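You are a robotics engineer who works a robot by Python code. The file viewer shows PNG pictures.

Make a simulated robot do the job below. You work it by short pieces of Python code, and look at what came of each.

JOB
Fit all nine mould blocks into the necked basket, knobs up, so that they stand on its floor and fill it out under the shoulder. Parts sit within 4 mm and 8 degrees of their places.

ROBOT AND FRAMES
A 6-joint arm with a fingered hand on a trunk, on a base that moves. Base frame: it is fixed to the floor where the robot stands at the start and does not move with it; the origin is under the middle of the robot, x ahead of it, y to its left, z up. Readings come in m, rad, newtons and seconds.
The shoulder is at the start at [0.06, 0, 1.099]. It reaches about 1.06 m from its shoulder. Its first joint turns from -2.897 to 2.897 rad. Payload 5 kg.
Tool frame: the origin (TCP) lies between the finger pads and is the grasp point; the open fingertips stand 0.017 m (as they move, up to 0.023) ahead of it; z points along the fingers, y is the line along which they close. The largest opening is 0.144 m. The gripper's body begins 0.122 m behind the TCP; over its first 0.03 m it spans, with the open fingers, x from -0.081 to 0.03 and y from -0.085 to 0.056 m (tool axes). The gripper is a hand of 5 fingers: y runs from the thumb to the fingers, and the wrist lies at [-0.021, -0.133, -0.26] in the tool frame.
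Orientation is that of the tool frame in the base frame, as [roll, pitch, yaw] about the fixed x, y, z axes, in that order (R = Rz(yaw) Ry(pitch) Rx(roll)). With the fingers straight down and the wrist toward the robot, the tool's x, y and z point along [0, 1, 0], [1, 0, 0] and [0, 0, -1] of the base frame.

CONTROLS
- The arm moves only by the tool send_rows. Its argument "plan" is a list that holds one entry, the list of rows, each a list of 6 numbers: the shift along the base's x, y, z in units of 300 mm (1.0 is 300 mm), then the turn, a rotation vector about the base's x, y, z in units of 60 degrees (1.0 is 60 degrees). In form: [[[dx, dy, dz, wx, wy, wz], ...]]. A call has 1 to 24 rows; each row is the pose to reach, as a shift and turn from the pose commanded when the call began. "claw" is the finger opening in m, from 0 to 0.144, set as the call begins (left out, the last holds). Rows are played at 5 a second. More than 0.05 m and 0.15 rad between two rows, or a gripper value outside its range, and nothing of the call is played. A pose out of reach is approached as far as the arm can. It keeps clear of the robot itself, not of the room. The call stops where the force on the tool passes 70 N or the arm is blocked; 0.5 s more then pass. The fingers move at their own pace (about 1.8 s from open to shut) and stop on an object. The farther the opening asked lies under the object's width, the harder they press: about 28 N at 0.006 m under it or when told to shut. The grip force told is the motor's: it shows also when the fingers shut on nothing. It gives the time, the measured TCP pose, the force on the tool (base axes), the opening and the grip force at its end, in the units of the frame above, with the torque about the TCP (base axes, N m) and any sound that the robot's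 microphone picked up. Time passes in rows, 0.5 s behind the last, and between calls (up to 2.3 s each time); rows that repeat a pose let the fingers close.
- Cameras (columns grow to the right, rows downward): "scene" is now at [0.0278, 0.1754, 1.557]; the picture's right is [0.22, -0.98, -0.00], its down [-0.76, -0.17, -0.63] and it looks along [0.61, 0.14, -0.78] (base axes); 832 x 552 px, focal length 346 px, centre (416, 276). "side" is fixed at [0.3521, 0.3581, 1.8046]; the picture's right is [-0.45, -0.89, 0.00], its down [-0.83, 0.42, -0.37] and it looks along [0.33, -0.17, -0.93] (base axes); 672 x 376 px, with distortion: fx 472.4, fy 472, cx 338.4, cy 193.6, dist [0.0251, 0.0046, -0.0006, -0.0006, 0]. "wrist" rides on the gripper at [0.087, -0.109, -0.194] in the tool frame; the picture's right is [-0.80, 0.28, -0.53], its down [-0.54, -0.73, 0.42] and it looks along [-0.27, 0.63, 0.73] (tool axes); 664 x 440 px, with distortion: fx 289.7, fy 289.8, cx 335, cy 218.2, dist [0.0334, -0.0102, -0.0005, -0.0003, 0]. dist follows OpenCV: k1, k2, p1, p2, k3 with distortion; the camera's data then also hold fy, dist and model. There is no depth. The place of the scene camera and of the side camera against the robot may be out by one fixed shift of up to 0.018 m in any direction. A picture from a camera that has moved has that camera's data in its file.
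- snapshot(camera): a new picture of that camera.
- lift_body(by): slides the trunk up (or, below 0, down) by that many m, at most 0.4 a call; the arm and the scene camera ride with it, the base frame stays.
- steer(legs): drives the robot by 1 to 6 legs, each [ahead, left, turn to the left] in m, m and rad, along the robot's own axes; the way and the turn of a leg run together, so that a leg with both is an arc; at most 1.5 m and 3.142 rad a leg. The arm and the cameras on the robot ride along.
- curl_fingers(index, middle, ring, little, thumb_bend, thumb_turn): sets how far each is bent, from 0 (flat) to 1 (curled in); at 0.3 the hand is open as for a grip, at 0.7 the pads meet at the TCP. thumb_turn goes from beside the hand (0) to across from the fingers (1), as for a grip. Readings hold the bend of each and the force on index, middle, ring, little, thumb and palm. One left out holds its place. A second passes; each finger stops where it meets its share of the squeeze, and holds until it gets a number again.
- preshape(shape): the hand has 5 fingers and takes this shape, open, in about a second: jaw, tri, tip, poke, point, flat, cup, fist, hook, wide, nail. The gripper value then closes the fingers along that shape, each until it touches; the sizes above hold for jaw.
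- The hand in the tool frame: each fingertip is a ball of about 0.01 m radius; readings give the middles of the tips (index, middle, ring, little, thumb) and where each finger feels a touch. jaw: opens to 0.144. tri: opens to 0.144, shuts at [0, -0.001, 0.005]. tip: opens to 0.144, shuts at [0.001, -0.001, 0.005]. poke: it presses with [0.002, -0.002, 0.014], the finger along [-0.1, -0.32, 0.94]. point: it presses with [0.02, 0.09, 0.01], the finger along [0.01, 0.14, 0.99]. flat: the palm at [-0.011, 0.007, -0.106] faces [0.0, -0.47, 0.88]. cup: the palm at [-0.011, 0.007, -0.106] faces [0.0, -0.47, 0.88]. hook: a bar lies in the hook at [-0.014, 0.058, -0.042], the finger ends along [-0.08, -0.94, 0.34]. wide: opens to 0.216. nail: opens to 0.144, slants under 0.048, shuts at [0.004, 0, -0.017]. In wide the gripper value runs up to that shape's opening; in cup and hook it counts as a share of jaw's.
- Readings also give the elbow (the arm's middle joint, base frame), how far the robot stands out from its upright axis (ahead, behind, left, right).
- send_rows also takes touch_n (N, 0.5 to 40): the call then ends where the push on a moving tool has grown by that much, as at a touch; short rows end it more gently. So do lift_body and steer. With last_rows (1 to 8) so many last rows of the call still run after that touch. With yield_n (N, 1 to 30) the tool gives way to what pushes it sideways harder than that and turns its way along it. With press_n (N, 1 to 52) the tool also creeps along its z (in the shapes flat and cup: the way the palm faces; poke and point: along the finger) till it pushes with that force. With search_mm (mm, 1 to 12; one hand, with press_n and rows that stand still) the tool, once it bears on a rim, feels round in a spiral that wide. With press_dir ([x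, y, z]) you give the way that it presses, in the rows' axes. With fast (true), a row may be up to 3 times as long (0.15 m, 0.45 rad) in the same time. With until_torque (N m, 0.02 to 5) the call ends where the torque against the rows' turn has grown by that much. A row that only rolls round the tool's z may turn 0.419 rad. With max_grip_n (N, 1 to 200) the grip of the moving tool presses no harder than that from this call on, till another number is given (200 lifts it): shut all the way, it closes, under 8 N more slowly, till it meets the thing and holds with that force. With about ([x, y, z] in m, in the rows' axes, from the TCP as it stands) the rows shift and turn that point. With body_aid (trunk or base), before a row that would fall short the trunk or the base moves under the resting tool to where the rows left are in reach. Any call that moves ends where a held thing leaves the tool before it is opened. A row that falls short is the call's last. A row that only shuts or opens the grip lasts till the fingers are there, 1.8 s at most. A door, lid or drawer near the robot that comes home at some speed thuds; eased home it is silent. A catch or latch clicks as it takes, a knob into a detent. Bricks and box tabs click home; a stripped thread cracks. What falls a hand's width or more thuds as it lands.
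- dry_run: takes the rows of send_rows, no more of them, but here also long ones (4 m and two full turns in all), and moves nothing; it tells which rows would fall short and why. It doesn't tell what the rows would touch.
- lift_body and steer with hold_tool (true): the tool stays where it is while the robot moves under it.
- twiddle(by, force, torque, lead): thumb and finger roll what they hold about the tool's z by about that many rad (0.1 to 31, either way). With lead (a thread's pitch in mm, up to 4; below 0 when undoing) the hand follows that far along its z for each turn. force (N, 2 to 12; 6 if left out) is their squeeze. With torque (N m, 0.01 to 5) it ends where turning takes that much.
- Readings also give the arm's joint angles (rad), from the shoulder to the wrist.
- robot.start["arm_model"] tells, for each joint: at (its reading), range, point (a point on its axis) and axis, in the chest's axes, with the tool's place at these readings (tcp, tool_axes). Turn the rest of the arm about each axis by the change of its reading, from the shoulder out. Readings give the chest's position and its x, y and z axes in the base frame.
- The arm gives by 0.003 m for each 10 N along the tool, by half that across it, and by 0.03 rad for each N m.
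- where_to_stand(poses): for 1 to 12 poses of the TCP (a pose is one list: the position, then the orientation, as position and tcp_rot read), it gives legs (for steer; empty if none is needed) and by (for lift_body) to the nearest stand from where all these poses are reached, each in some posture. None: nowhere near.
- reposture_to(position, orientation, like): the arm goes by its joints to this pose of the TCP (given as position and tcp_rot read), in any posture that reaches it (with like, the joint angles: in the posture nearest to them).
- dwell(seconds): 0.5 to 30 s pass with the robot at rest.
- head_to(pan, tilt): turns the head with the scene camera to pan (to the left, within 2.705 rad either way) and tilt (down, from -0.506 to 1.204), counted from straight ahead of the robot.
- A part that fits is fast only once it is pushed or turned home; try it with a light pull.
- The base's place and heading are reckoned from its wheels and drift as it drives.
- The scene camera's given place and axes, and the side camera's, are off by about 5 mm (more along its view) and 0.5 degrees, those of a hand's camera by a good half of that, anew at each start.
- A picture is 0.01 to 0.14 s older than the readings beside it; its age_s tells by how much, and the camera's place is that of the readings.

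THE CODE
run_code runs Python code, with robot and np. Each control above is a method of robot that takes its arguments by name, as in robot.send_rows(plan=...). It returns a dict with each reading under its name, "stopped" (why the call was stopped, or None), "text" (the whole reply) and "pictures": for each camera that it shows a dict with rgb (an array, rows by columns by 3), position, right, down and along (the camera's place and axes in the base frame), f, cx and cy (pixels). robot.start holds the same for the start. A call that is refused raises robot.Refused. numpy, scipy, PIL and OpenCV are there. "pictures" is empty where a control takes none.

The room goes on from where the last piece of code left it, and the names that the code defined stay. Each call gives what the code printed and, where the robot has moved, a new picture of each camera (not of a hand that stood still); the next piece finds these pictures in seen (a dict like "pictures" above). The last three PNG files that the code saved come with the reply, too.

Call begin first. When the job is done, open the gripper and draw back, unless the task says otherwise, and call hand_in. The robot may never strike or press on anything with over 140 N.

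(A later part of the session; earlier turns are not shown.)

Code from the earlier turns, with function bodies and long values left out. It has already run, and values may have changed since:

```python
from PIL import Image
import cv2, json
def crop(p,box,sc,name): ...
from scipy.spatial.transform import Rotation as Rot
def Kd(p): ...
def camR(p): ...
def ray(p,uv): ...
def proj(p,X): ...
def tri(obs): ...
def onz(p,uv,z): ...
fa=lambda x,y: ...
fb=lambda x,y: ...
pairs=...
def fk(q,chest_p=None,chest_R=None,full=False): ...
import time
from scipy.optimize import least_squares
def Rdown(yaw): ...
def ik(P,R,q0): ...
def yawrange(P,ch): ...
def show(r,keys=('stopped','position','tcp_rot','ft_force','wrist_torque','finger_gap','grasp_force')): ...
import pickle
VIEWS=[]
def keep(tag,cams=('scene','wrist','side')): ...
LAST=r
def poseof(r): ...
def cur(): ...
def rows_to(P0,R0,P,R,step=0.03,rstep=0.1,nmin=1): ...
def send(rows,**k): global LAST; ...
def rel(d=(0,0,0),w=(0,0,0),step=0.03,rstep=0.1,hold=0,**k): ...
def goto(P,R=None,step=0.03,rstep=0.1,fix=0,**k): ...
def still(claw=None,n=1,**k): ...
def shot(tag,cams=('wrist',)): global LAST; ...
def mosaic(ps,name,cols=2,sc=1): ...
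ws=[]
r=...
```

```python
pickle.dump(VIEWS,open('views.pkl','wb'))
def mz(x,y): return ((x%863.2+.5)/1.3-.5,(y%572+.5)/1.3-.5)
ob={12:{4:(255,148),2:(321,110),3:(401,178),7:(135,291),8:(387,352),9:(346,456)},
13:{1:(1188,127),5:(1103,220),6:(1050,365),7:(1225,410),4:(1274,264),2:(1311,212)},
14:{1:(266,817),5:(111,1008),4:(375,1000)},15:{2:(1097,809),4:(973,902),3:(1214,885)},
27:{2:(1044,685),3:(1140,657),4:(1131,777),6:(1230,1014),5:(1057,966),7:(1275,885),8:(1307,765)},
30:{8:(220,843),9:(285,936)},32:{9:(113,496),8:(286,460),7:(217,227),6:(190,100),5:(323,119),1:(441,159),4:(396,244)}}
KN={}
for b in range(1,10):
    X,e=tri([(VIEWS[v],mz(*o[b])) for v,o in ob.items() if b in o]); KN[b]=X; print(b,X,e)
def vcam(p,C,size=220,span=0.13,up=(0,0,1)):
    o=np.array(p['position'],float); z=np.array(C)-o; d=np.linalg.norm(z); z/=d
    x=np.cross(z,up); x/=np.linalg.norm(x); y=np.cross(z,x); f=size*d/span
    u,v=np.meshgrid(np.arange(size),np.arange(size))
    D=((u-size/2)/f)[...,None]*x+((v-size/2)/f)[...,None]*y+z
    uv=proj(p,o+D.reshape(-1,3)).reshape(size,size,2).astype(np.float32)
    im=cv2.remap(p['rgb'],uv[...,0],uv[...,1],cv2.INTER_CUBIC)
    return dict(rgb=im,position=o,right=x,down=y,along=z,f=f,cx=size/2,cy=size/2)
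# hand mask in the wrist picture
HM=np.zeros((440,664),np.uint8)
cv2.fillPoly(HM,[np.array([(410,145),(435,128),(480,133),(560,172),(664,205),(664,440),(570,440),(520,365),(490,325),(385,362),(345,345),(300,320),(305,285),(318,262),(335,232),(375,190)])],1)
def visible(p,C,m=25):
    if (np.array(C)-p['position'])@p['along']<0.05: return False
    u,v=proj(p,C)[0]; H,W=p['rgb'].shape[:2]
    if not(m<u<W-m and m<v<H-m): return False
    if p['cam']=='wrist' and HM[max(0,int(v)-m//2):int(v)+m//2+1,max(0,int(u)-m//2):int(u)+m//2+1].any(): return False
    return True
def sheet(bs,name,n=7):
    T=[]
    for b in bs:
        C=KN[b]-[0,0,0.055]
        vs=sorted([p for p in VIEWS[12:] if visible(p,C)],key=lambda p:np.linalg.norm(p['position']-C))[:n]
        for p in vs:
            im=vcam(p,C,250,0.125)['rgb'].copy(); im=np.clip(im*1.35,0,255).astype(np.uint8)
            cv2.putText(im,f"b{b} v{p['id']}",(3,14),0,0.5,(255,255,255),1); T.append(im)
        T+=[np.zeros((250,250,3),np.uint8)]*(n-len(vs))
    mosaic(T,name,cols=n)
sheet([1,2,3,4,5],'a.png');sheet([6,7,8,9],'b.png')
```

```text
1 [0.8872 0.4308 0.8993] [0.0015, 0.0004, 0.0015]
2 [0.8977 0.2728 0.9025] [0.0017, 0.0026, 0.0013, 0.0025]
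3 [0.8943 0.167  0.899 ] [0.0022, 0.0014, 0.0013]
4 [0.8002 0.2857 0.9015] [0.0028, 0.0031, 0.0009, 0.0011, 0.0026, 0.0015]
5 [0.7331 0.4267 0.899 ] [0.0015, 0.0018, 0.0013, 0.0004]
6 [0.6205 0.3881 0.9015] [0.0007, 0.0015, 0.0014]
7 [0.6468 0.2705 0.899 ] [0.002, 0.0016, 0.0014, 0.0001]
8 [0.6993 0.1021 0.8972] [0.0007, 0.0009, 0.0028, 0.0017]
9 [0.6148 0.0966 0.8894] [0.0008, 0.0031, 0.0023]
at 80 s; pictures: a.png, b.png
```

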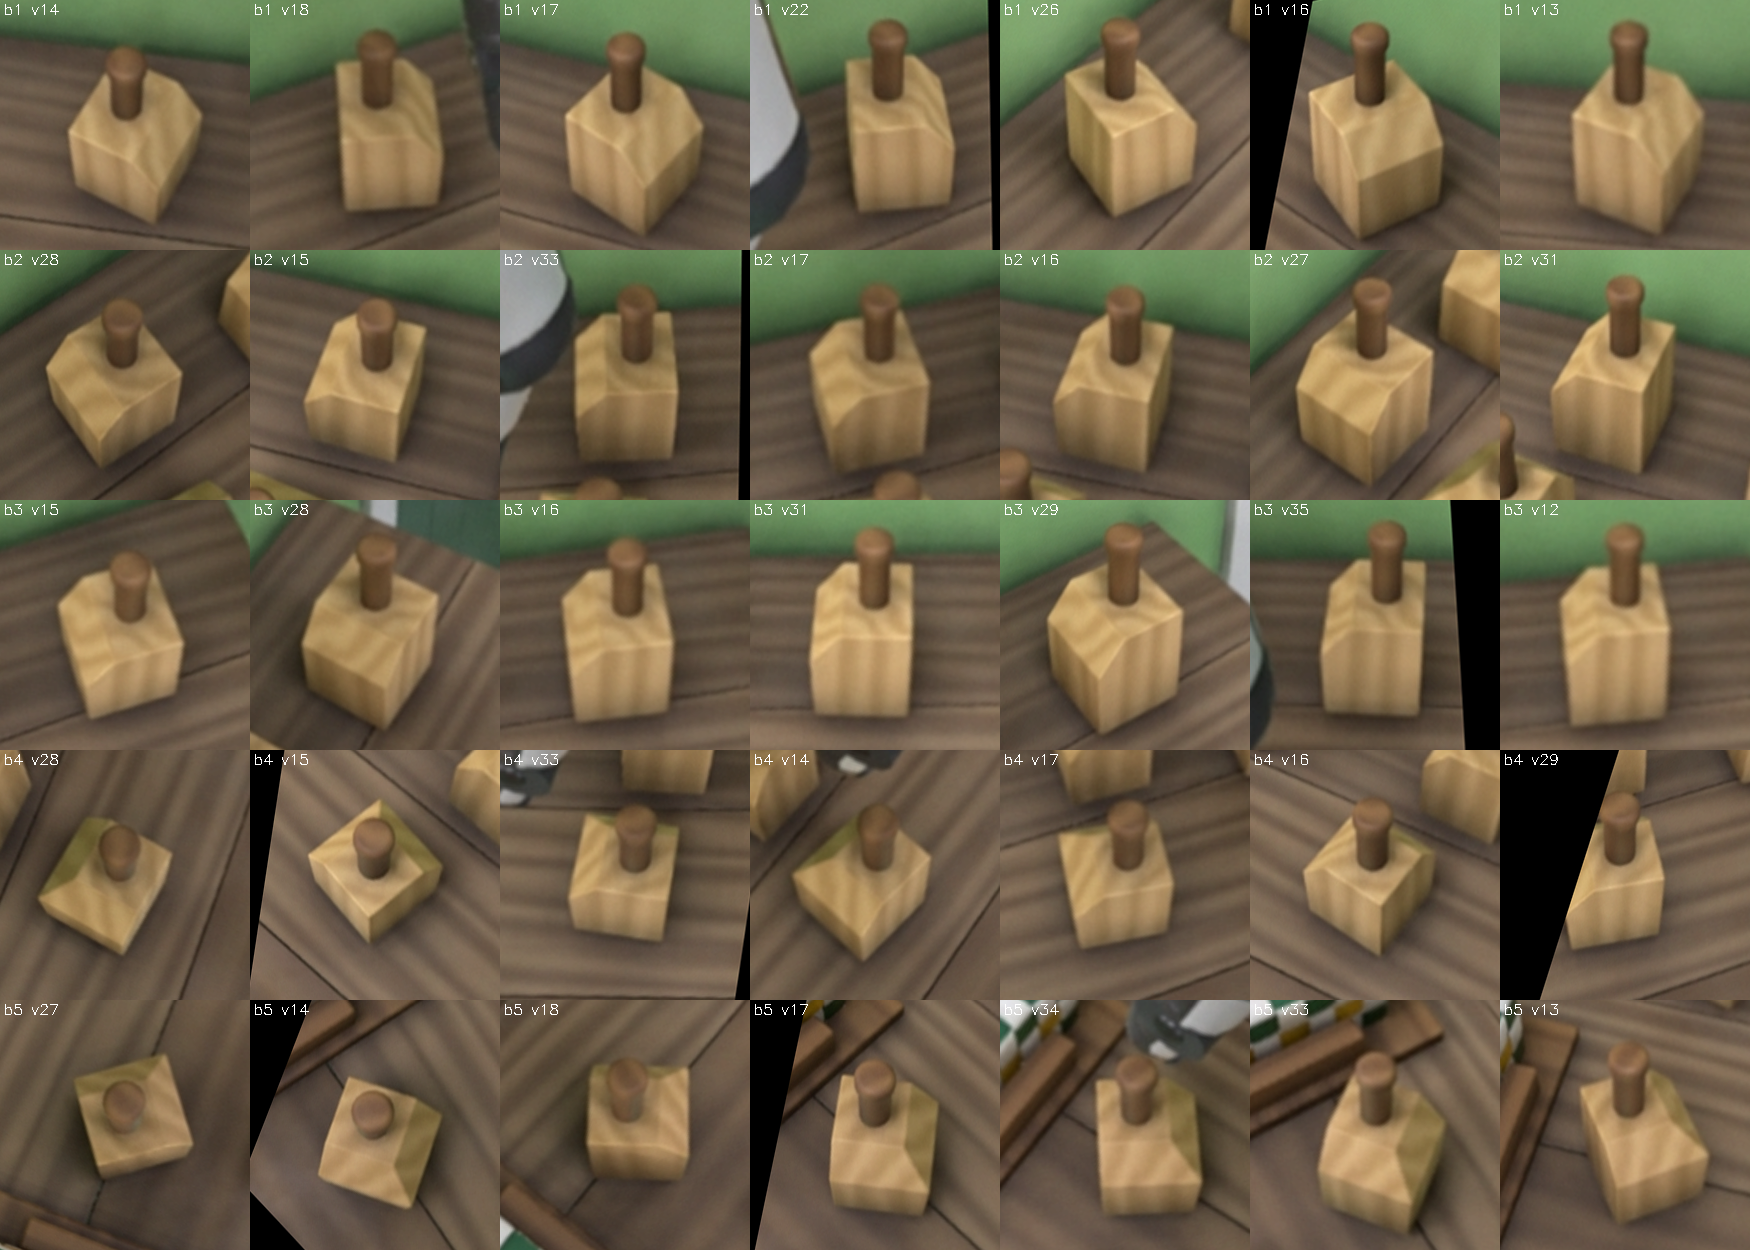

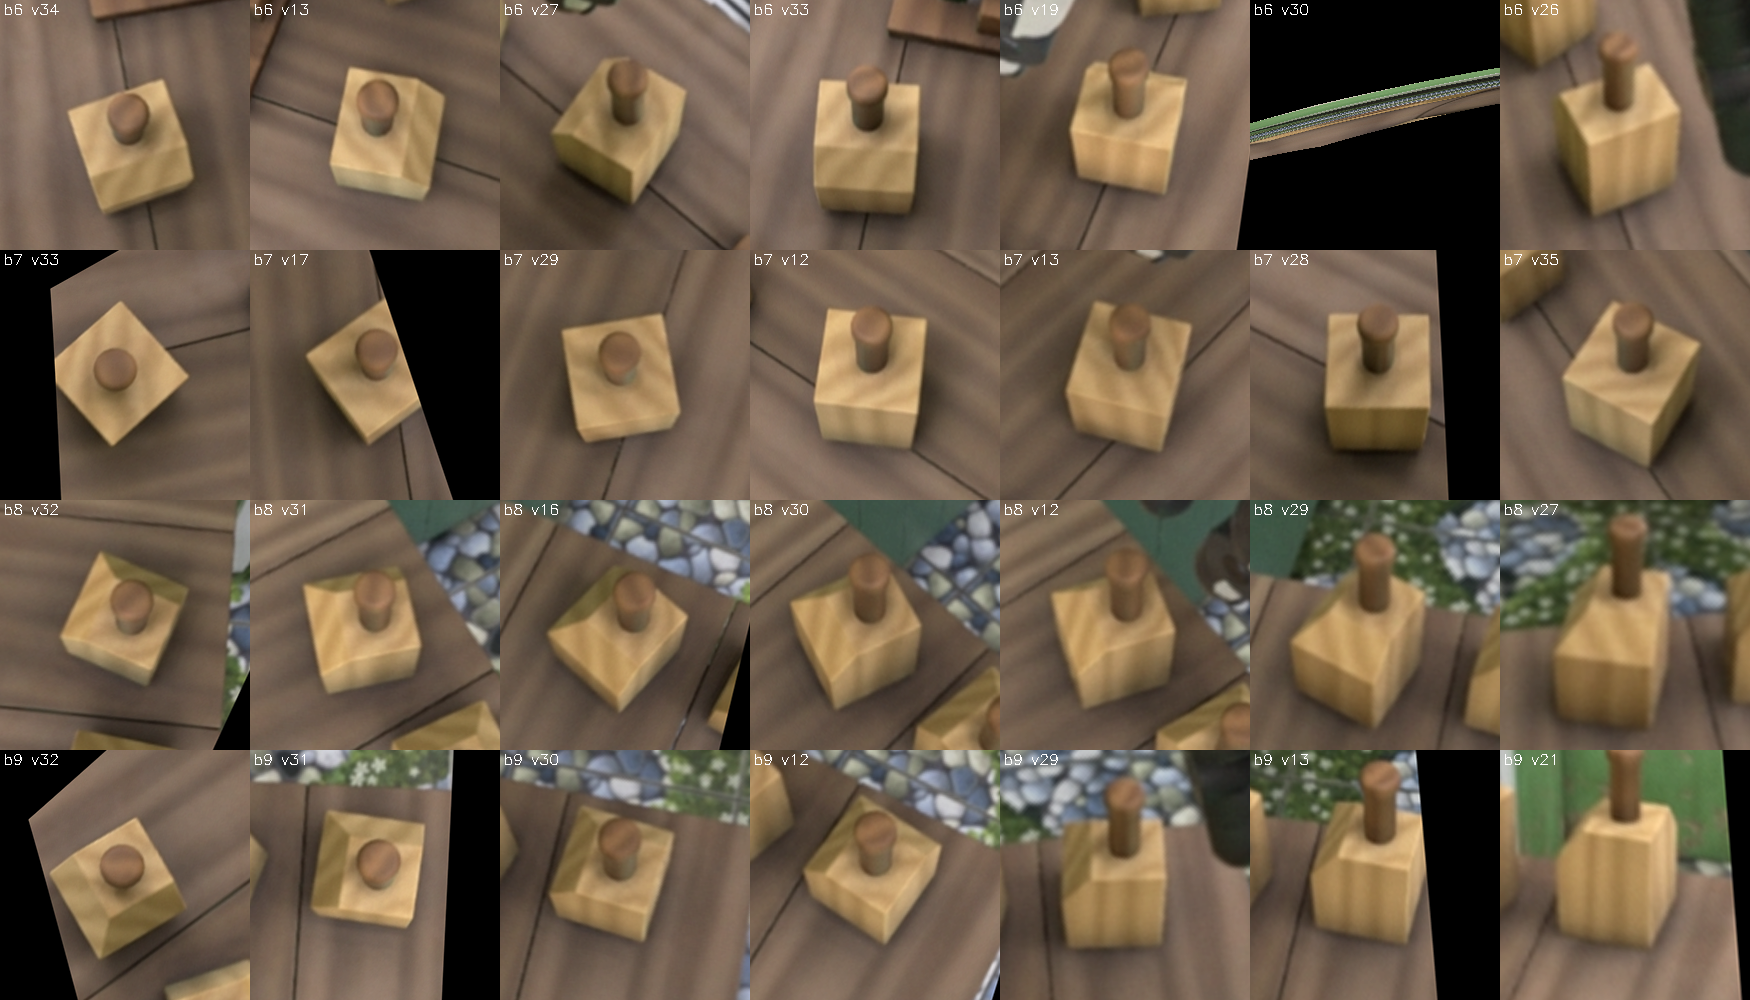

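```python
from scipy.ndimage import map_coordinates, gaussian_filter
from scipy.spatial import ConvexHull
TYPE={1:'e',2:'e',3:'e',6:'e',4:'c',5:'c',8:'c',9:'c',7:'m'}
G=dict(zt=0.80,w=0.048,H=0.06,c=0.015,hc=0.015,kr=0.0075,ko=0.0075,kH=0.10,kR=0.0095)
def verts(t,G,wu=None,wv=None):
    a=(wu or G['w'])/2;b=(wv or G['w'])/2;H=G['H'];h=H-G['hc']
    cu=G['c'] if t in'ec' else 0; cv=G['c'] if t=='c' else 0
    V=[(-a,-b,0),(a,-b,0),(a,b,0),(-a,b,0),(-a,-b,H),(a-cu,-b,H),(a-cu,b-cv,H),(-a,b-cv,H)]
    if t=='e': V+=[(a,-b,h),(a,b,h)]
    if t=='c': V+=[(a,-b,h),(a,b,h),(-a,b,h)]
    return np.array(V,float)
FACES={'m':[(0,3,2,1),(4,5,6,7),(0,1,5,4),(1,2,6,5),(2,3,7,6),(3,0,4,7)],
'e':[(0,3,2,1),(4,5,6,7),(0,1,8,5,4),(1,2,9,8),(8,9,6,5),(2,3,7,6,9),(3,0,4,7)],
'c':[(0,3,2,1),(4,5,6,7),(0,1,8,5,4),(1,2,9,8),(8,9,6,5),(2,3,10,9),(9,10,7,6),(3,0,4,7,10)]}
EDG={}
for t,F in FACES.items():
    d={}
    for i,f in enumerate(F):
        for a,b in zip(f,f[1:]+f[:1]): d.setdefault((min(a,b),max(a,b)),[]).append(i)
    EDG[t]=d
def koff(t,G): return np.array([-G['ko'] if t in'ec' else 0,-G['ko'] if t=='c' else 0,0.])
def Rz(a): return np.array([[np.cos(a),-np.sin(a),0],[np.sin(a),np.cos(a),0],[0,0,1.]])
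def fproj(p,X):
    Xc=(np.atleast_2d(X)-p['position'])@p['R']; x=Xc[:,0]/Xc[:,2];y=Xc[:,1]/Xc[:,2]
    if 'dist' in p:
        k1,k2,p1,p2,k3=p['dist'];r2=np.minimum(x*x+y*y,3.0);f=1+k1*r2+k2*r2*r2
        x,y=x*f+2*p1*x*y+p2*(r2+2*x*x),y*f+p1*(r2+2*y*y)+2*p2*x*y
    return np.c_[x*p['f']+p['cx'],y*p.get('fy',p['f'])+p['cy']]
def adj(p,d,d2=None):
    q=dict(p); R=p['R0'] if 'R0' in p else camR(p); o=np.array(p.get('pos0',p['position']),float)
    q['R0']=R;q['pos0']=o
    d=np.array(d,float) if d2 is None else np.array(d)+d2
    q['position']=o+R@d[:3]; R=R@Rot.from_rotvec(d[3:]).as_matrix(); q['R']=R; q['right'],q['down'],q['along']=R.T; return q
def feat(p):
    if 'Y' not in p:
        a=(p['rgb'].astype(np.float32)/255)**2.2
        p['Y']=gaussian_filter(a[...,0]*0.6+a[...,1]*0.6-a[...,2]*1.0,0.5)
        p['L']=gaussian_filter(a.mean(2),0.5)
    return p['Y']
for p in VIEWS: feat(p); p['R0']=camR(p); p['pos0']=np.array(p['position'],float); p['R']=p['R0']
def sil(t,V,o):
    fr=[]
    for f in FACES[t]:
        n=np.cross(V[f[1]]-V[f[0]],V[f[2]]-V[f[1]]); fr.append(n@(o-V[f[0]])>0)
    return [e for e,(i,j) in EDG[t].items() if fr[i]!=fr[j]],[e for e,(i,j) in EDG[t].items() if fr[i] and fr[j]]
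def wverts(b,B,G): 
    x,y,a=B[b][:3]; return verts(TYPE[b],G)@Rz(a).T+[x,y,G['zt']]
def wknob(b,B,G):
    x,y,a=B[b][:3]; return Rz(a)@koff(TYPE[b],G)+[x,y,G['zt']]
# initial yaw by silhouette score
def score(b,B,G,vs):
    V=wverts(b,B,G);sc=0
    for p in vs:
        uv=fproj(p,V);m=np.zeros(p['rgb'].shape[:2],np.uint8);cv2.fillConvexPoly(m,cv2.convexHull(np.round(uv).astype(np.int32)),1)
        sc+=np.clip((p['Y'][m>0]-0.10)/0.05,-1,1).sum()
    return sc
def visible(p,C,m=25):
    d=np.array(C)-p['position']
    if d@p['along']<0.55*np.linalg.norm(d): return False
    u,v=proj(p,C)[0]; H,W=p['rgb'].shape[:2]
    if not(m<u<W-m and m<v<H-m): return False
    if p['cam']=='wrist' and HM[max(0,int(v)-m//2):int(v)+m//2+1,max(0,int(u)-m//2):int(u)+m//2+1].any(): return False
    return True
B={}
for b in range(1,10):
    C=KN[b]-[0,0,0.055]; vs=sorted([p for p in VIEWS[12:] if visible(p,C)],key=lambda p:np.linalg.norm(p['position']-C))[:7]
    best=[]
    for a in np.radians(np.arange(0,360,5)):
        xy=KN[b][:2]-(Rz(a)@koff(TYPE[b],G))[:2]; best.append((score(b,{b:[*xy,a]},G,vs),*xy,a))
    B[b]=np.array(max(best)[1:]); print(b,B[b][:2],np.degrees(B[b][2]))
def drawblock(im,p,t,V,K=None,G=None,col=(255,0,0),axis=np.array([0,0,1.])):
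    p=dict(p);p['R']=camR(p)
    s_,i_=sil(t,V,p['position']);uv=fproj(p,V)*16
    for e in s_+i_: cv2.line(im,tuple(uv[e[0]].astype(int)),tuple(uv[e[1]].astype(int)),col,1,cv2.LINE_AA,4)
    if K is not None:
        e1=np.cross(axis,[1,0,0]);e1/=np.linalg.norm(e1);e2=np.cross(axis,e1)
        th=np.linspace(0,2*np.pi,24)[:,None];c=np.cos(th)*e1+np.sin(th)*e2
        for z,r in((G['H'],G['kr']),(G['kH']-0.003,G['kR'])):
            cv2.polylines(im,[(fproj(p,K+axis*z+c*r)*16).astype(np.int32)],True,(0,255,255),1,cv2.LINE_AA,4)
def sheet(bs,name,VS,n=7):
    T=[]
    for b in bs:
        C=np.r_[B[b][:2],G['zt']+0.045]
        vs=sorted([p for p in VS if visible(p,C)],key=lambda p:np.linalg.norm(p['position']-C))[:n]
        for p in vs:
            v=vcam(p,C,250,0.125); im=np.clip(v['rgb']*1.35,0,255).astype(np.uint8)
            drawblock(im,v,TYPE[b],wverts(b,B,G),wknob(b,B,G),G)
            cv2.putText(im,f"b{b} v{p['id']}",(3,14),0,0.5,(255,255,255),1); T.append(im)
        T+=[np.zeros((250,250,3),np.uint8)]*(n-len(vs))
    mosaic(T,name,cols=n)
sheet([1,4,5,6,9],'a.png',VIEWS[12:],n=6)
```

```text
1 [0.8852 0.4236] 255.00000000000003
2 [0.9052 0.2735] 5.0
3 [0.9018 0.167 ] 0.0
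4 [0.8077 0.2932] 0.0
5 [0.7322 0.4161] 220.0
6 [0.6218 0.3807] 280.0
7 [0.6468 0.2705] 300.0
8 [0.708  0.1082] 350.0
9 [0.6216 0.0885] 265.0
at 80 s; pictures: a.png
```

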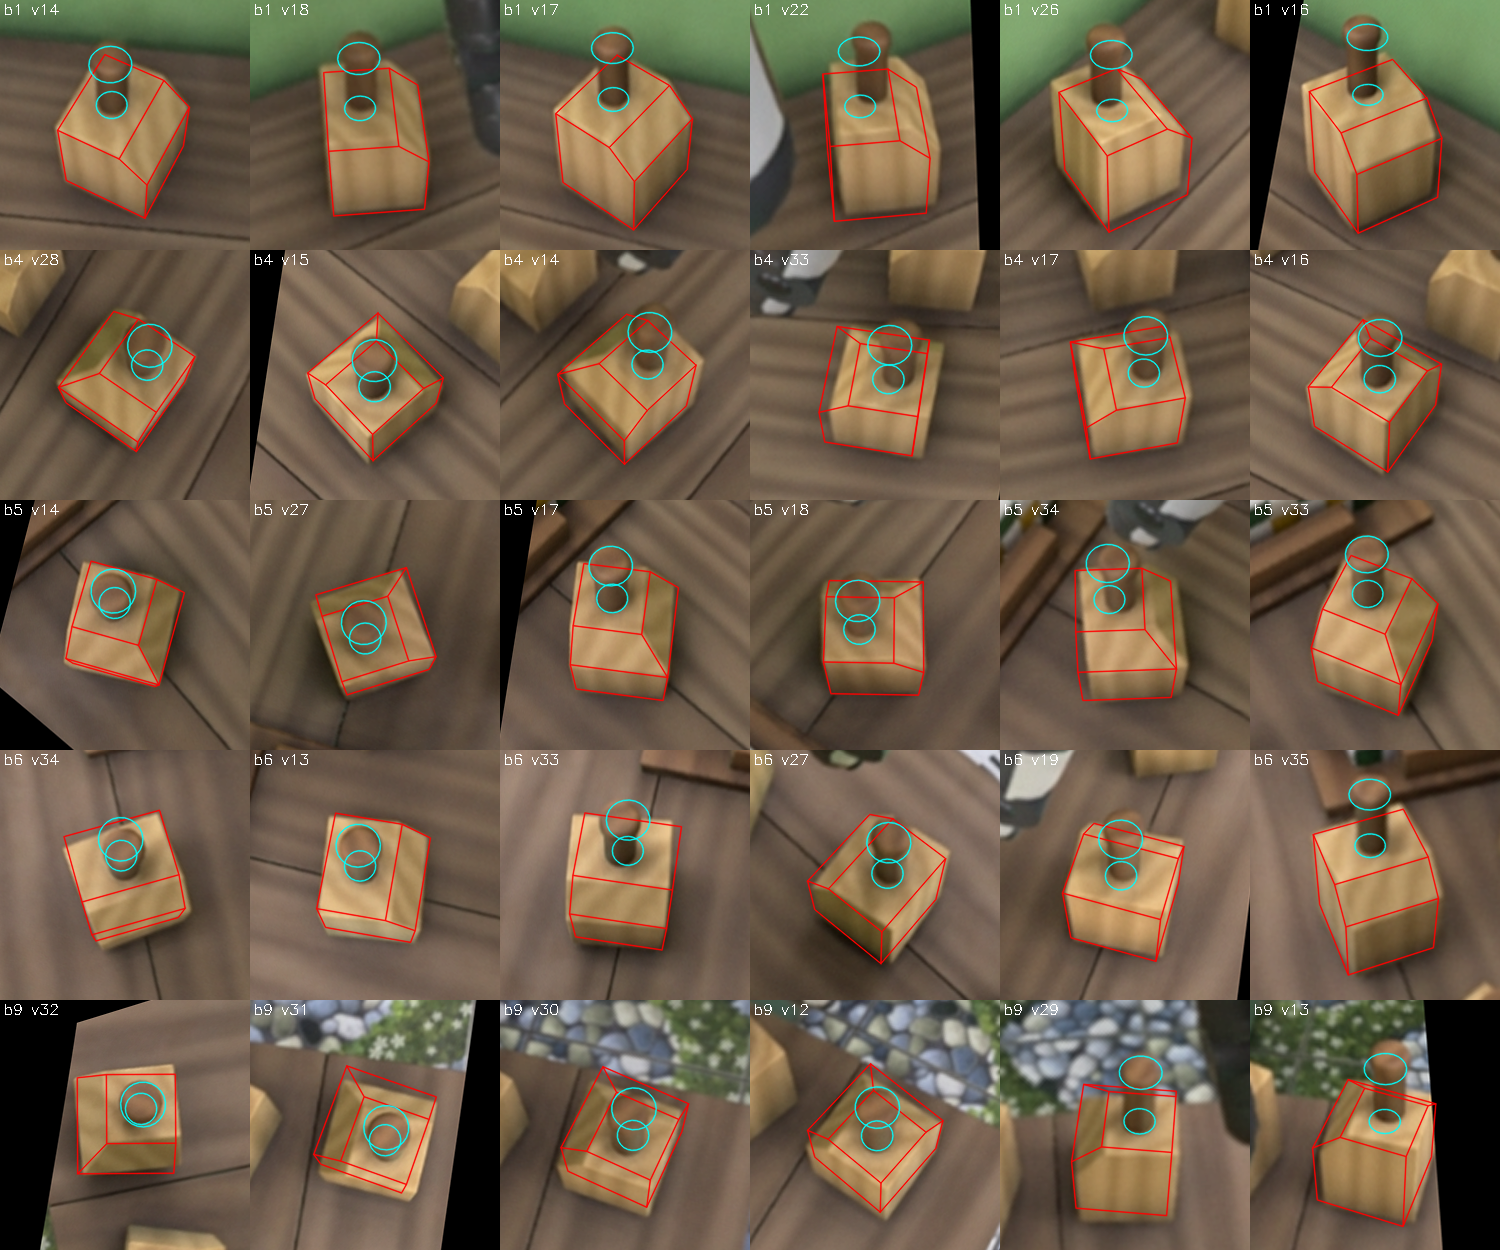

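```python
from scipy.sparse import lil_matrix
def inhull(uv,poly,m=0):
    h=cv2.convexHull(poly.astype(np.float32)); return np.array([cv2.pointPolygonTest(h,(float(a),float(b)),True)>-m for a,b in uv])
def knobpts(K,G,axis=np.array([0,0,1.])):
    e1=np.cross(axis,[1,0,0]);e1/=np.linalg.norm(e1);e2=np.cross(axis,e1)
    th=np.linspace(0,2*np.pi,12)[:,None];c=np.cos(th)*e1+np.sin(th)*e2
    return np.vstack([K+axis*G['H']+c*G['kr'],K+axis*G['kH']+c*G['kR'],K+axis*(G['kH']-0.008)+c*G['kR']])
def edge_search(img,uv,nrm,rng,sign=1,minstr=0.008):
    ts=np.arange(-rng,rng+.01,0.25)
    P=uv[:,None,:]+ts[None,:,None]*nrm[:,None,:]
    tg=np.c_[-nrm[:,1],nrm[:,0]]
    def smp(P): return sum(map_coordinates(img,[P[...,1]+k*tg[:,None,1],P[...,0]+k*tg[:,None,0]],order=1,mode='nearest') for k in(-1,0,1))/3
    g=(smp(P-0.75*nrm[:,None,:])-smp(P+0.75*nrm[:,None,:]))/1.5
    g=np.abs(g) if sign==0 else g*sign
    i=g.argmax(1);ar=np.arange(len(uv));ok=(i>1)&(i<len(ts)-2)&(g[ar,i]>minstr)
    w=np.clip(g-0.7*g[ar,i][:,None],0,None)*(np.abs(ts[None]-ts[i][:,None])<1.6)
    t=(w*ts).sum(1)/(w.sum(1)+1e-12)
    return uv+t[:,None]*nrm,ok
def okpix(p,uv,m=4):
    H,W=p['rgb'].shape[:2];ok=(uv[:,0]>m)&(uv[:,0]<W-m)&(uv[:,1]>m)&(uv[:,1]<H-m)
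    if p['cam']=='wrist':
        ii=np.clip(np.round(uv).astype(int),0,[W-1,H-1]); ok&=p.get('HM',HM)[ii[:,1],ii[:,0]]==0
    return ok
def meas_block(p,t,V,occ,rng):
    out=[];s_,_=sil(t,V,p['position']);uvV=fproj(p,V);cen=uvV.mean(0)
    for e in s_:
        L=np.linalg.norm(uvV[e[1]]-uvV[e[0]])
        if L<7: continue
        n=int(L/3);f=np.linspace(2.5/L,1-2.5/L,n)
        uv=fproj(p,V[e[0]]+f[:,None]*(V[e[1]]-V[e[0]]));d=(uvV[e[1]]-uvV[e[0]])/L;nr=np.array([-d[1],d[0]])
        if nr@(uv.mean(0)-cen)<0: nr=-nr
        ok=okpix(p,uv)
        for o in occ: ok&=~inhull(uv,o,2.5)
        m,k=edge_search(p['Y'],uv,np.tile(nr,(n,1)),rng); ok&=k
        for j in np.where(ok)[0]: out.append((e[0],e[1],f[j],*m[j],*nr))
    return np.array(out).reshape(-1,7)
WV=[p for p in VIEWS[12:] if p['cam']=='wrist']+[VIEWS[1+3]]; FV=[VIEWS[0],VIEWS[3],VIEWS[2]]
AV=WV+FV
HE=np.zeros(6); DV={p['id']:np.zeros(6) for p in AV}
def camof(p,HE_=None,dv=None):
    HE_=HE if HE_ is None else HE_; dv=DV.get(p['id'],np.zeros(6)) if dv is None else dv
    return adj(p,dv+(HE_ if p['cam']=='wrist' else 0))
# start the fixed cameras from the knob tops
kp={1:(671,95),2:(925,119),3:(1096,151),4:(874,217),5:(609,261),6:(620,411),7:(849,410),8:(1176,398),9:(1170,513)}
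ks={b:fb(*pairs['k%d'%b][1]) for b in range(1,10)}
k3={1:(435,176),2:(498,173),3:(539,175),4:(498,199),5:(439,218),6:(461,256),7:(515,245),8:(588,229),9:(603,259)}
k0={1:(433,217),2:(489,215),3:(526,216),4:(489,239),5:(436,258),6:(453,295),7:(501,286),8:(566,269),9:(579,297)}
for p,kk in((VIEWS[0],k0),(VIEWS[3],k3),(VIEWS[2],ks)):
    X=np.array([np.r_[KN[b][:2],0.902] for b in kk]);U=np.array(list(kk.values()))
    r_=least_squares(lambda d:np.r_[(fproj(adj(p,d),X)-U).ravel(),d[:3]/0.03,d[3:]/0.012],np.zeros(6)); DV[p['id']]=r_.x; print(p['id'],r_.x,np.abs(r_.fun[:-6]).mean())
GK=['zt','w','H','c','hc']
def collect(rng):
    M=[]
    for p in AV:
        q=camof(p)
        shp={b:(wverts(b,B,G),knobpts(wknob(b,B,G),G)) for b in B}
        vis=[b for b in B if visible(q,np.r_[B[b][:2],G['zt']+0.03],8)]
        front=[b for b in B if (np.r_[B[b][:2],.83]-q['position'])@q['along']>0.5*np.linalg.norm(np.r_[B[b][:2],.83]-q['position'])]
        for b in vis:
            occ=[fproj(q,shp[b][1])]+[fproj(q,x) for c in front if c!=b and np.linalg.norm(B[c][:2]-B[b][:2])<0.17 for x in shp[c]]
            m=meas_block(q,TYPE[b],shp[b][0],occ,rng)
            if len(m)>8: M.append((p,b,m))
    return M
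def bundle(M,sp=0.0008,sr=0.002):
    global HE
    ids=[p['id'] for p in AV];nb=len(B);bl=list(B)
    x0=np.r_[HE,[G[k] for k in GK],np.concatenate([B[b] for b in bl]),np.concatenate([DV[i] for i in ids])]
    o1=6+len(GK);o2=o1+3*nb
    sig=np.concatenate([np.r_[[sp]*3,[sr]*3] if p['cam']=='wrist' else np.r_[[.03]*3,[.015]*3] for p in AV])
    def f(x):
        g=dict(G);g.update(zip(GK,x[6:o1]));Bx={b:x[o1+3*i:o1+3*i+3] for i,b in enumerate(bl)}
        cams={p['id']:camof(p,x[:6],x[o2+6*i:o2+6*i+6]) for i,p in enumerate(AV)};Vs={b:wverts(b,Bx,g) for b in bl};R=[]
        for p,b,m in M:
            V=Vs[b];a=V[m[:,0].astype(int)];c=V[m[:,1].astype(int)]
            R.append(((fproj(cams[p['id']],a+m[:,2:3]*(c-a))-m[:,3:5])*m[:,5:7]).sum(1))
        R=np.concatenate(R); R=np.sign(R)*np.sqrt(2*0.4**2*(np.sqrt(1+(R/0.4)**2)-1))
        return np.r_[R/0.8,x[o2:]/sig,x[:3]/0.004,x[3:6]/0.007]
    x=x0.copy()
    for it in range(4):
        f0=f(x);J=np.array([(f(x+1e-6*np.eye(len(x))[i])-f0)/1e-6 for i in range(len(x))]).T
        x-=np.linalg.solve(J.T@J,J.T@f0)
    f0=f(x);HE=x[:6];G.update(zip(GK,x[6:o1]))
    for i,b in enumerate(bl):B[b]=x[o1+3*i:o1+3*i+3]
    for i,k in enumerate(ids):DV[k]=x[o2+6*i:o2+6*i+6]
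    n=sum(len(m) for _,_,m in M); print('n',n,'med',np.median(np.abs(f0[:n]))*.8,'HE',HE,{k:round(float(G[k]),4) for k in GK})
    return np.sqrt(np.diag(np.linalg.inv(J.T@J)))
t=time.time()
for rng in(7,5,3): sd=bundle(collect(rng))
print(time.time()-t,sd[:14])
for b in B:print(b,B[b][:2],np.degrees(B[b][2]).round(1))
for k in DV: print(k,DV[k]*1000)
```

```text
0 [ 0.0133 -0.0078 -0.007  -0.0039 -0.007  -0.0076] 0.39374320299798016
3 [ 0.0044 -0.0104 -0.0105 -0.0074  0.0015 -0.0058] 0.4208559132507285
2 [-0.0085 -0.0095 -0.0165  0.      0.0022 -0.0045] 0.36682126645583046
n 5644 med 0.24528986373576803 HE [ 0.0011 -0.0003  0.002   0.0044  0.0031  0.003 ] {'zt': 0.8078, 'w': 0.0471, 'H': 0.0609, 'c': 0.0141, 'hc': 0.0175}
n 5646 med 0.1679212090479792 HE [ 0.0006 -0.0008  0.0021  0.0028  0.0044  0.0035] {'zt': 0.8077, 'w': 0.0471, 'H': 0.0608, 'c': 0.0139, 'hc': 0.0182}
n 5513 med 0.14379569396974068 HE [ 0.0007 -0.0009  0.0022  0.0024  0.0042  0.0035] {'zt': 0.8077, 'w': 0.0472, 'H': 0.0608, 'c': 0.0139, 'hc': 0.0184}
31.363199949264526 [0.0021 0.0017 0.0029 0.0009 0.0009 0.001  0.0039 0.0001 0.0002 0.0002 0.0002 0.0004 0.0004 0.0041]
1 [0.8863 0.4223] 256.0
2 [0.8995 0.2761] 3.0
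3 [0.8932 0.1705] 2.8
4 [0.809  0.2897] -2.6
5 [0.7345 0.4157] 223.2
6 [0.6238 0.3804] 284.6
7 [0.6495 0.2698] 303.9
8 [0.7062 0.1069] 348.2
9 [0.6221 0.0929] 270.4
12 [ 0.1774 -0.0766 -0.1121 -0.0715  1.9997  2.1215]
13 [-0.8563 -0.6261  0.6548  0.84   -1.239   0.1259]
14 [-0.2703  0.0954  0.4756 -1.1914  0.3603  1.2177]
15 [0.1378 0.0524 0.0607 0.3276 0.1181 0.5364]
16 [ 0.6872 -0.3955  0.1116  2.1323  0.9362 -1.2349]
17 [-0.0732 -0.2916 -1.0678  0.6003  0.6587  1.1145]
18 [ 0.2701  0.8683 -0.3064 -1.6726  0.8043  0.033 ]
19 [ 0.0233  0.3372  0.3418 -0.9882  0.414   0.0133]
20 [ 0.2592  0.4251  0.2238 -1.4271  0.6619  0.4897]
21 [-0.4507 -0.0042  0.1538  0.1442 -1.649   0.813 ]
22 [ 0.0727 -0.3769  0.2586  1.5298  0.148  -0.1339]
23 [0. 0. 0. 0. 0. 0.]
24 [-0.0323  0.3943 -0.2417 -1.2213  0.0055  0.1605]
25 [ 0.2023  0.162   0.0062 -0.6604  0.5043  0.3258]
26 [ 0.3734  0.4156  0.1653 -1.4925 -0.6033 -0.2125]
27 [-0.8421 -0.5779 -0.1936  1.0622 -1.5116  1.4684]
28 [-0.5999  0.1863  0.79    0.7206 -1.4832 -1.5452]
29 [ 0.0069 -0.5079 -0.6652  1.0615 -0.9181  0.9298]
30 [ 0.588  -0.0513 -0.7478  0.1663 -0.1627 -0.6471]
31 [ 0.194   0.3133 -0.1071  0.4267 -0.0228 -0.3247]
32 [-0.4755  0.2323  0.1381  1.7092 -0.8193  0.1903]
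33 [ 0.1134  0.3321  0.9005 -0.3553  2.5596 -1.2819]
34 [ 0.1107 -0.4214 -0.0583  0.2955 -1.121  -2.4339]
35 [ 0.1106 -0.5274 -0.4279  0.3179 -0.2272 -2.1044]
4 [ 0.3016  0.0066 -0.2633 -2.0541  0.9264  0.663 ]
0 [  0.4485 -11.8583  -3.6492  -5.0776   9.7657  -1.2383]
3 [ -0.2205 -12.5605  -3.23    -6.0538  10.5607  -1.143 ]
2 [ -6.0059 -13.1846 -13.504   -0.9157  -0.446    1.7513]
at 80 s; pictures: none, as the robot has not moved
```

```python
M=collect(2.5)
for b in B:
    Mb=[(camof(p),m) for p,bb,m in M if bb==b]
    def f(x):
        g=dict(G);g['H']=x[5];g['c']=x[6];g['hc']=x[7]
        V=verts(TYPE[b],g,x[3],x[4])@Rz(x[2]).T+[x[0],x[1],G['zt']];R=[]
        for q,m in Mb:
            a=V[m[:,0].astype(int)];c=V[m[:,1].astype(int)]
            R.append(((fproj(q,a+m[:,2:3]*(c-a))-m[:,3:5])*m[:,5:7]).sum(1))
        return np.concatenate(R)
    r_=least_squares(f,np.r_[B[b],G['w'],G['w'],G['H'],G['c'],G['hc']],loss='soft_l1',f_scale=0.3,x_scale=[1e-3,1e-3,.02]+[1e-3]*5)
    print(b,TYPE[b],r_.x[3:]*1000)
G['ko']=G['c']/2; G['kH']=0.097
CV=[camof(p) for p in WV]
sheet([1,3,4,7,9],'a.png',CV,n=6)
T=[]
for b,v in((3,35),(3,12),(9,13),(8,27),(1,26),(7,33),(5,27),(9,32)):
    p=camof(VIEWS[v]);K=wknob(b,B,G);vc=vcam(p,K+[0,0,0.078],400,0.06);im=np.clip(vc['rgb']*1.5,0,255).astype(np.uint8)
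    drawblock(im,vc,TYPE[b],wverts(b,B,G),K,G);T.append(im)
mosaic(T,'b.png',4)
```

```text
1 e [47.0476 47.2566 60.8711 14.3774 18.3067]
2 e [47.3319 47.029  60.9752 12.4716 15.5066]
3 e [47.4012 46.8245 61.0895 14.6231 15.828 ]
4 c [47.1801 47.0025 61.3565 14.2689 18.9323]
5 c [47.1694 47.3723 60.7839 14.147  18.354 ]
6 e [47.2348 47.3134 60.511  13.7006 18.1569]
7 m [47.31   47.2198 60.7502 13.922  18.4455]
8 c [46.9855 46.6481 61.4402 14.296  19.2888]
9 c [47.502  47.5506 61.4989 14.5876 19.7385]
at 80 s; pictures: a.png, b.png
```

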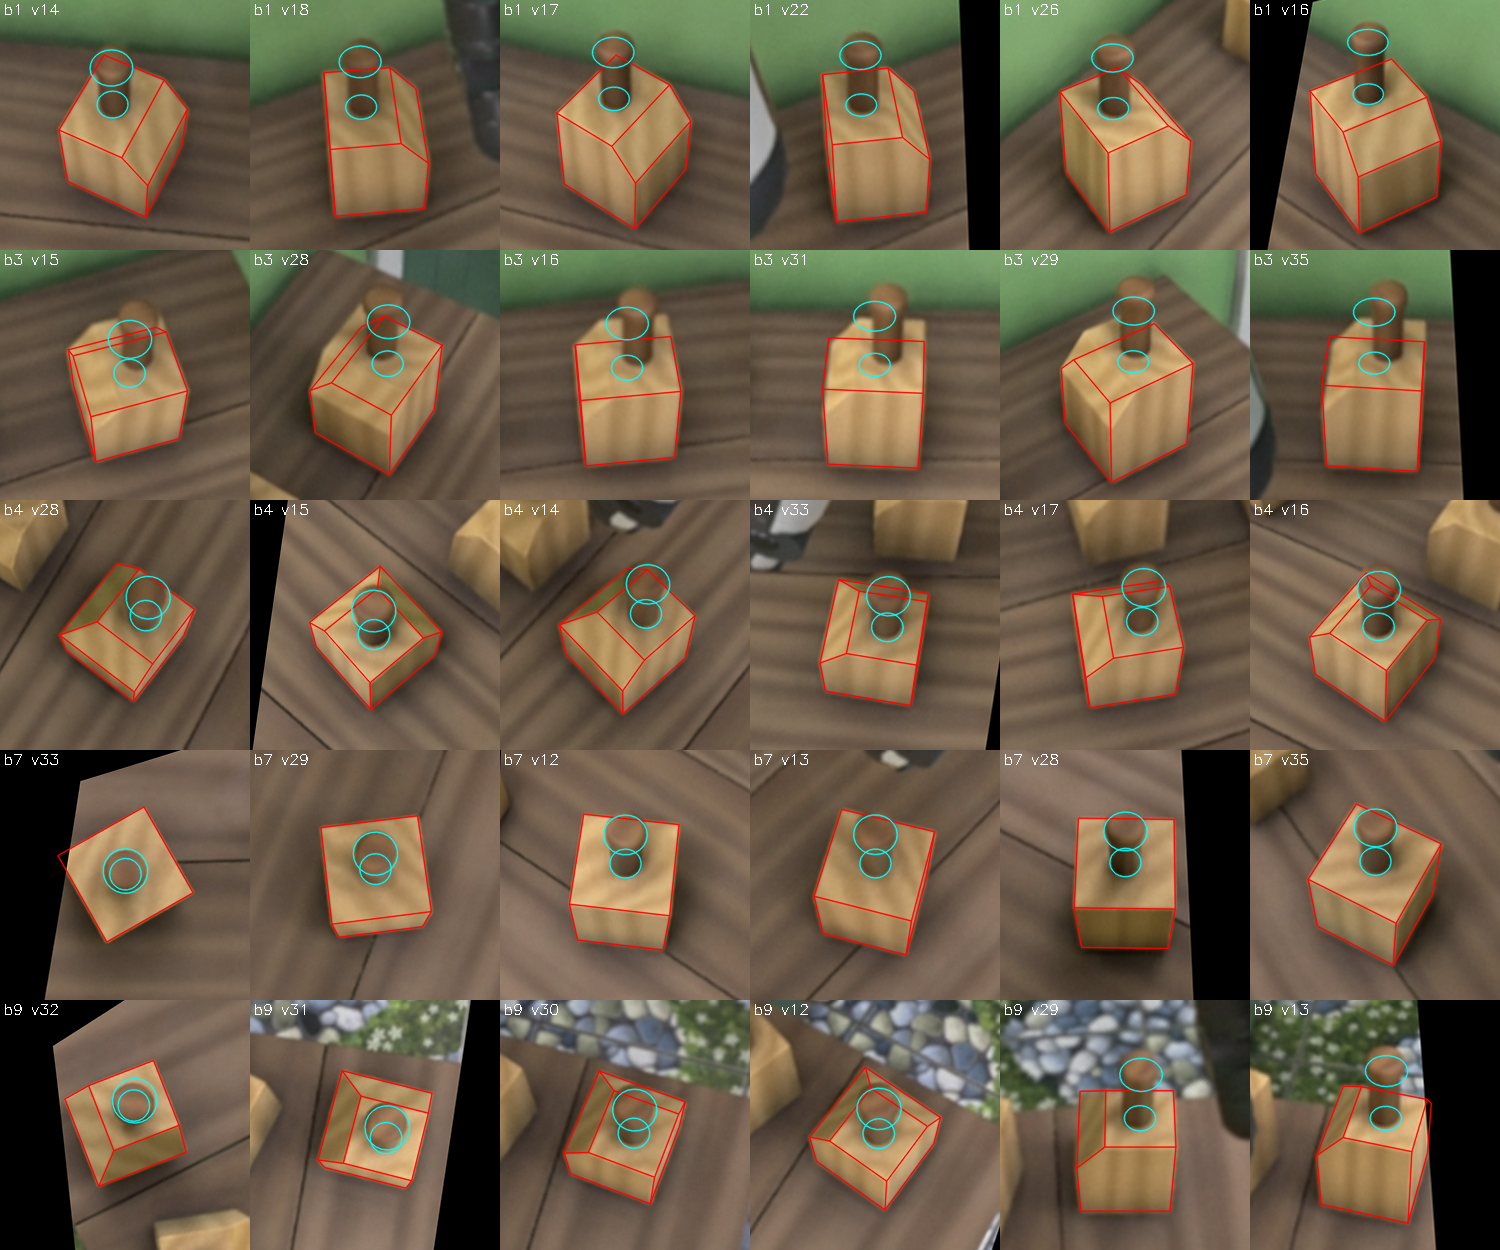

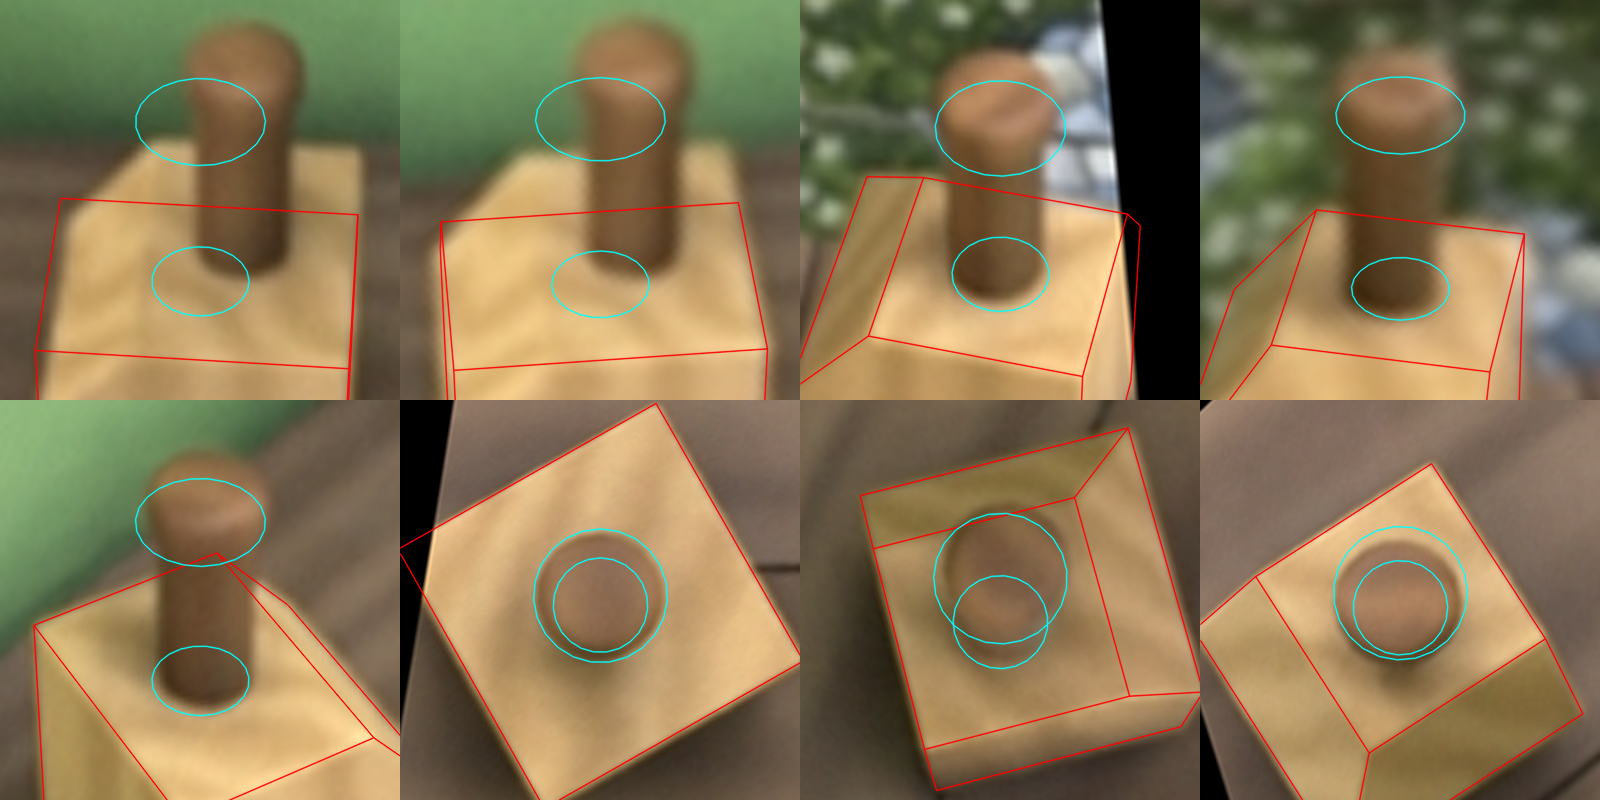

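```python
B[2][2]+=np.pi/2;B[3][2]+=np.pi/2
G.update(kr=0.007,kR=0.0085,kH=0.100)
for rng in(4,3): sd=bundle(collect(rng))
for b in B:print(b,B[b][:2],np.degrees(B[b][2]).round(1))
G['ko']=G['c']/2
CV=[camof(p) for p in WV]
sheet([2,3,5,6,8],'a.png',CV,n=6)
BC=np.array([0.69,0.572,0.86])
vs=[18,19,20,21,22,23,25,26,33]
VC={v:vcam(camof(VIEWS[v]),BC,560,0.25) for v in vs}
T=[]
for v in vs:
    im=np.clip(VC[v]['rgb']*1.25,0,255).astype(np.uint8);cv2.putText(im,f"v{v}",(3,14),0,0.5,(255,255,255),1);T.append(im)
mosaic(T,'b.png',3)
```

```text
n 5835 med 0.14277570356319255 HE [ 0.0008 -0.0008  0.0022  0.0025  0.0039  0.0036] {'zt': 0.8078, 'w': 0.0472, 'H': 0.0608, 'c': 0.014, 'hc': 0.0187}
n 5814 med 0.13704087506304438 HE [ 0.0008 -0.0009  0.0023  0.0023  0.0039  0.0036] {'zt': 0.8078, 'w': 0.0472, 'H': 0.0609, 'c': 0.0141, 'hc': 0.0187}
1 [0.8861 0.4223] 256.0
2 [0.8992 0.2762] 93.2
3 [0.893  0.1707] 92.8
4 [0.8089 0.2898] -2.6
5 [0.7344 0.4157] 223.2
6 [0.6237 0.3804] 284.6
7 [0.6495 0.2698] 303.9
8 [0.7061 0.107 ] 348.2
9 [0.6221 0.093 ] 270.4
at 80 s; pictures: a.png, b.png
```

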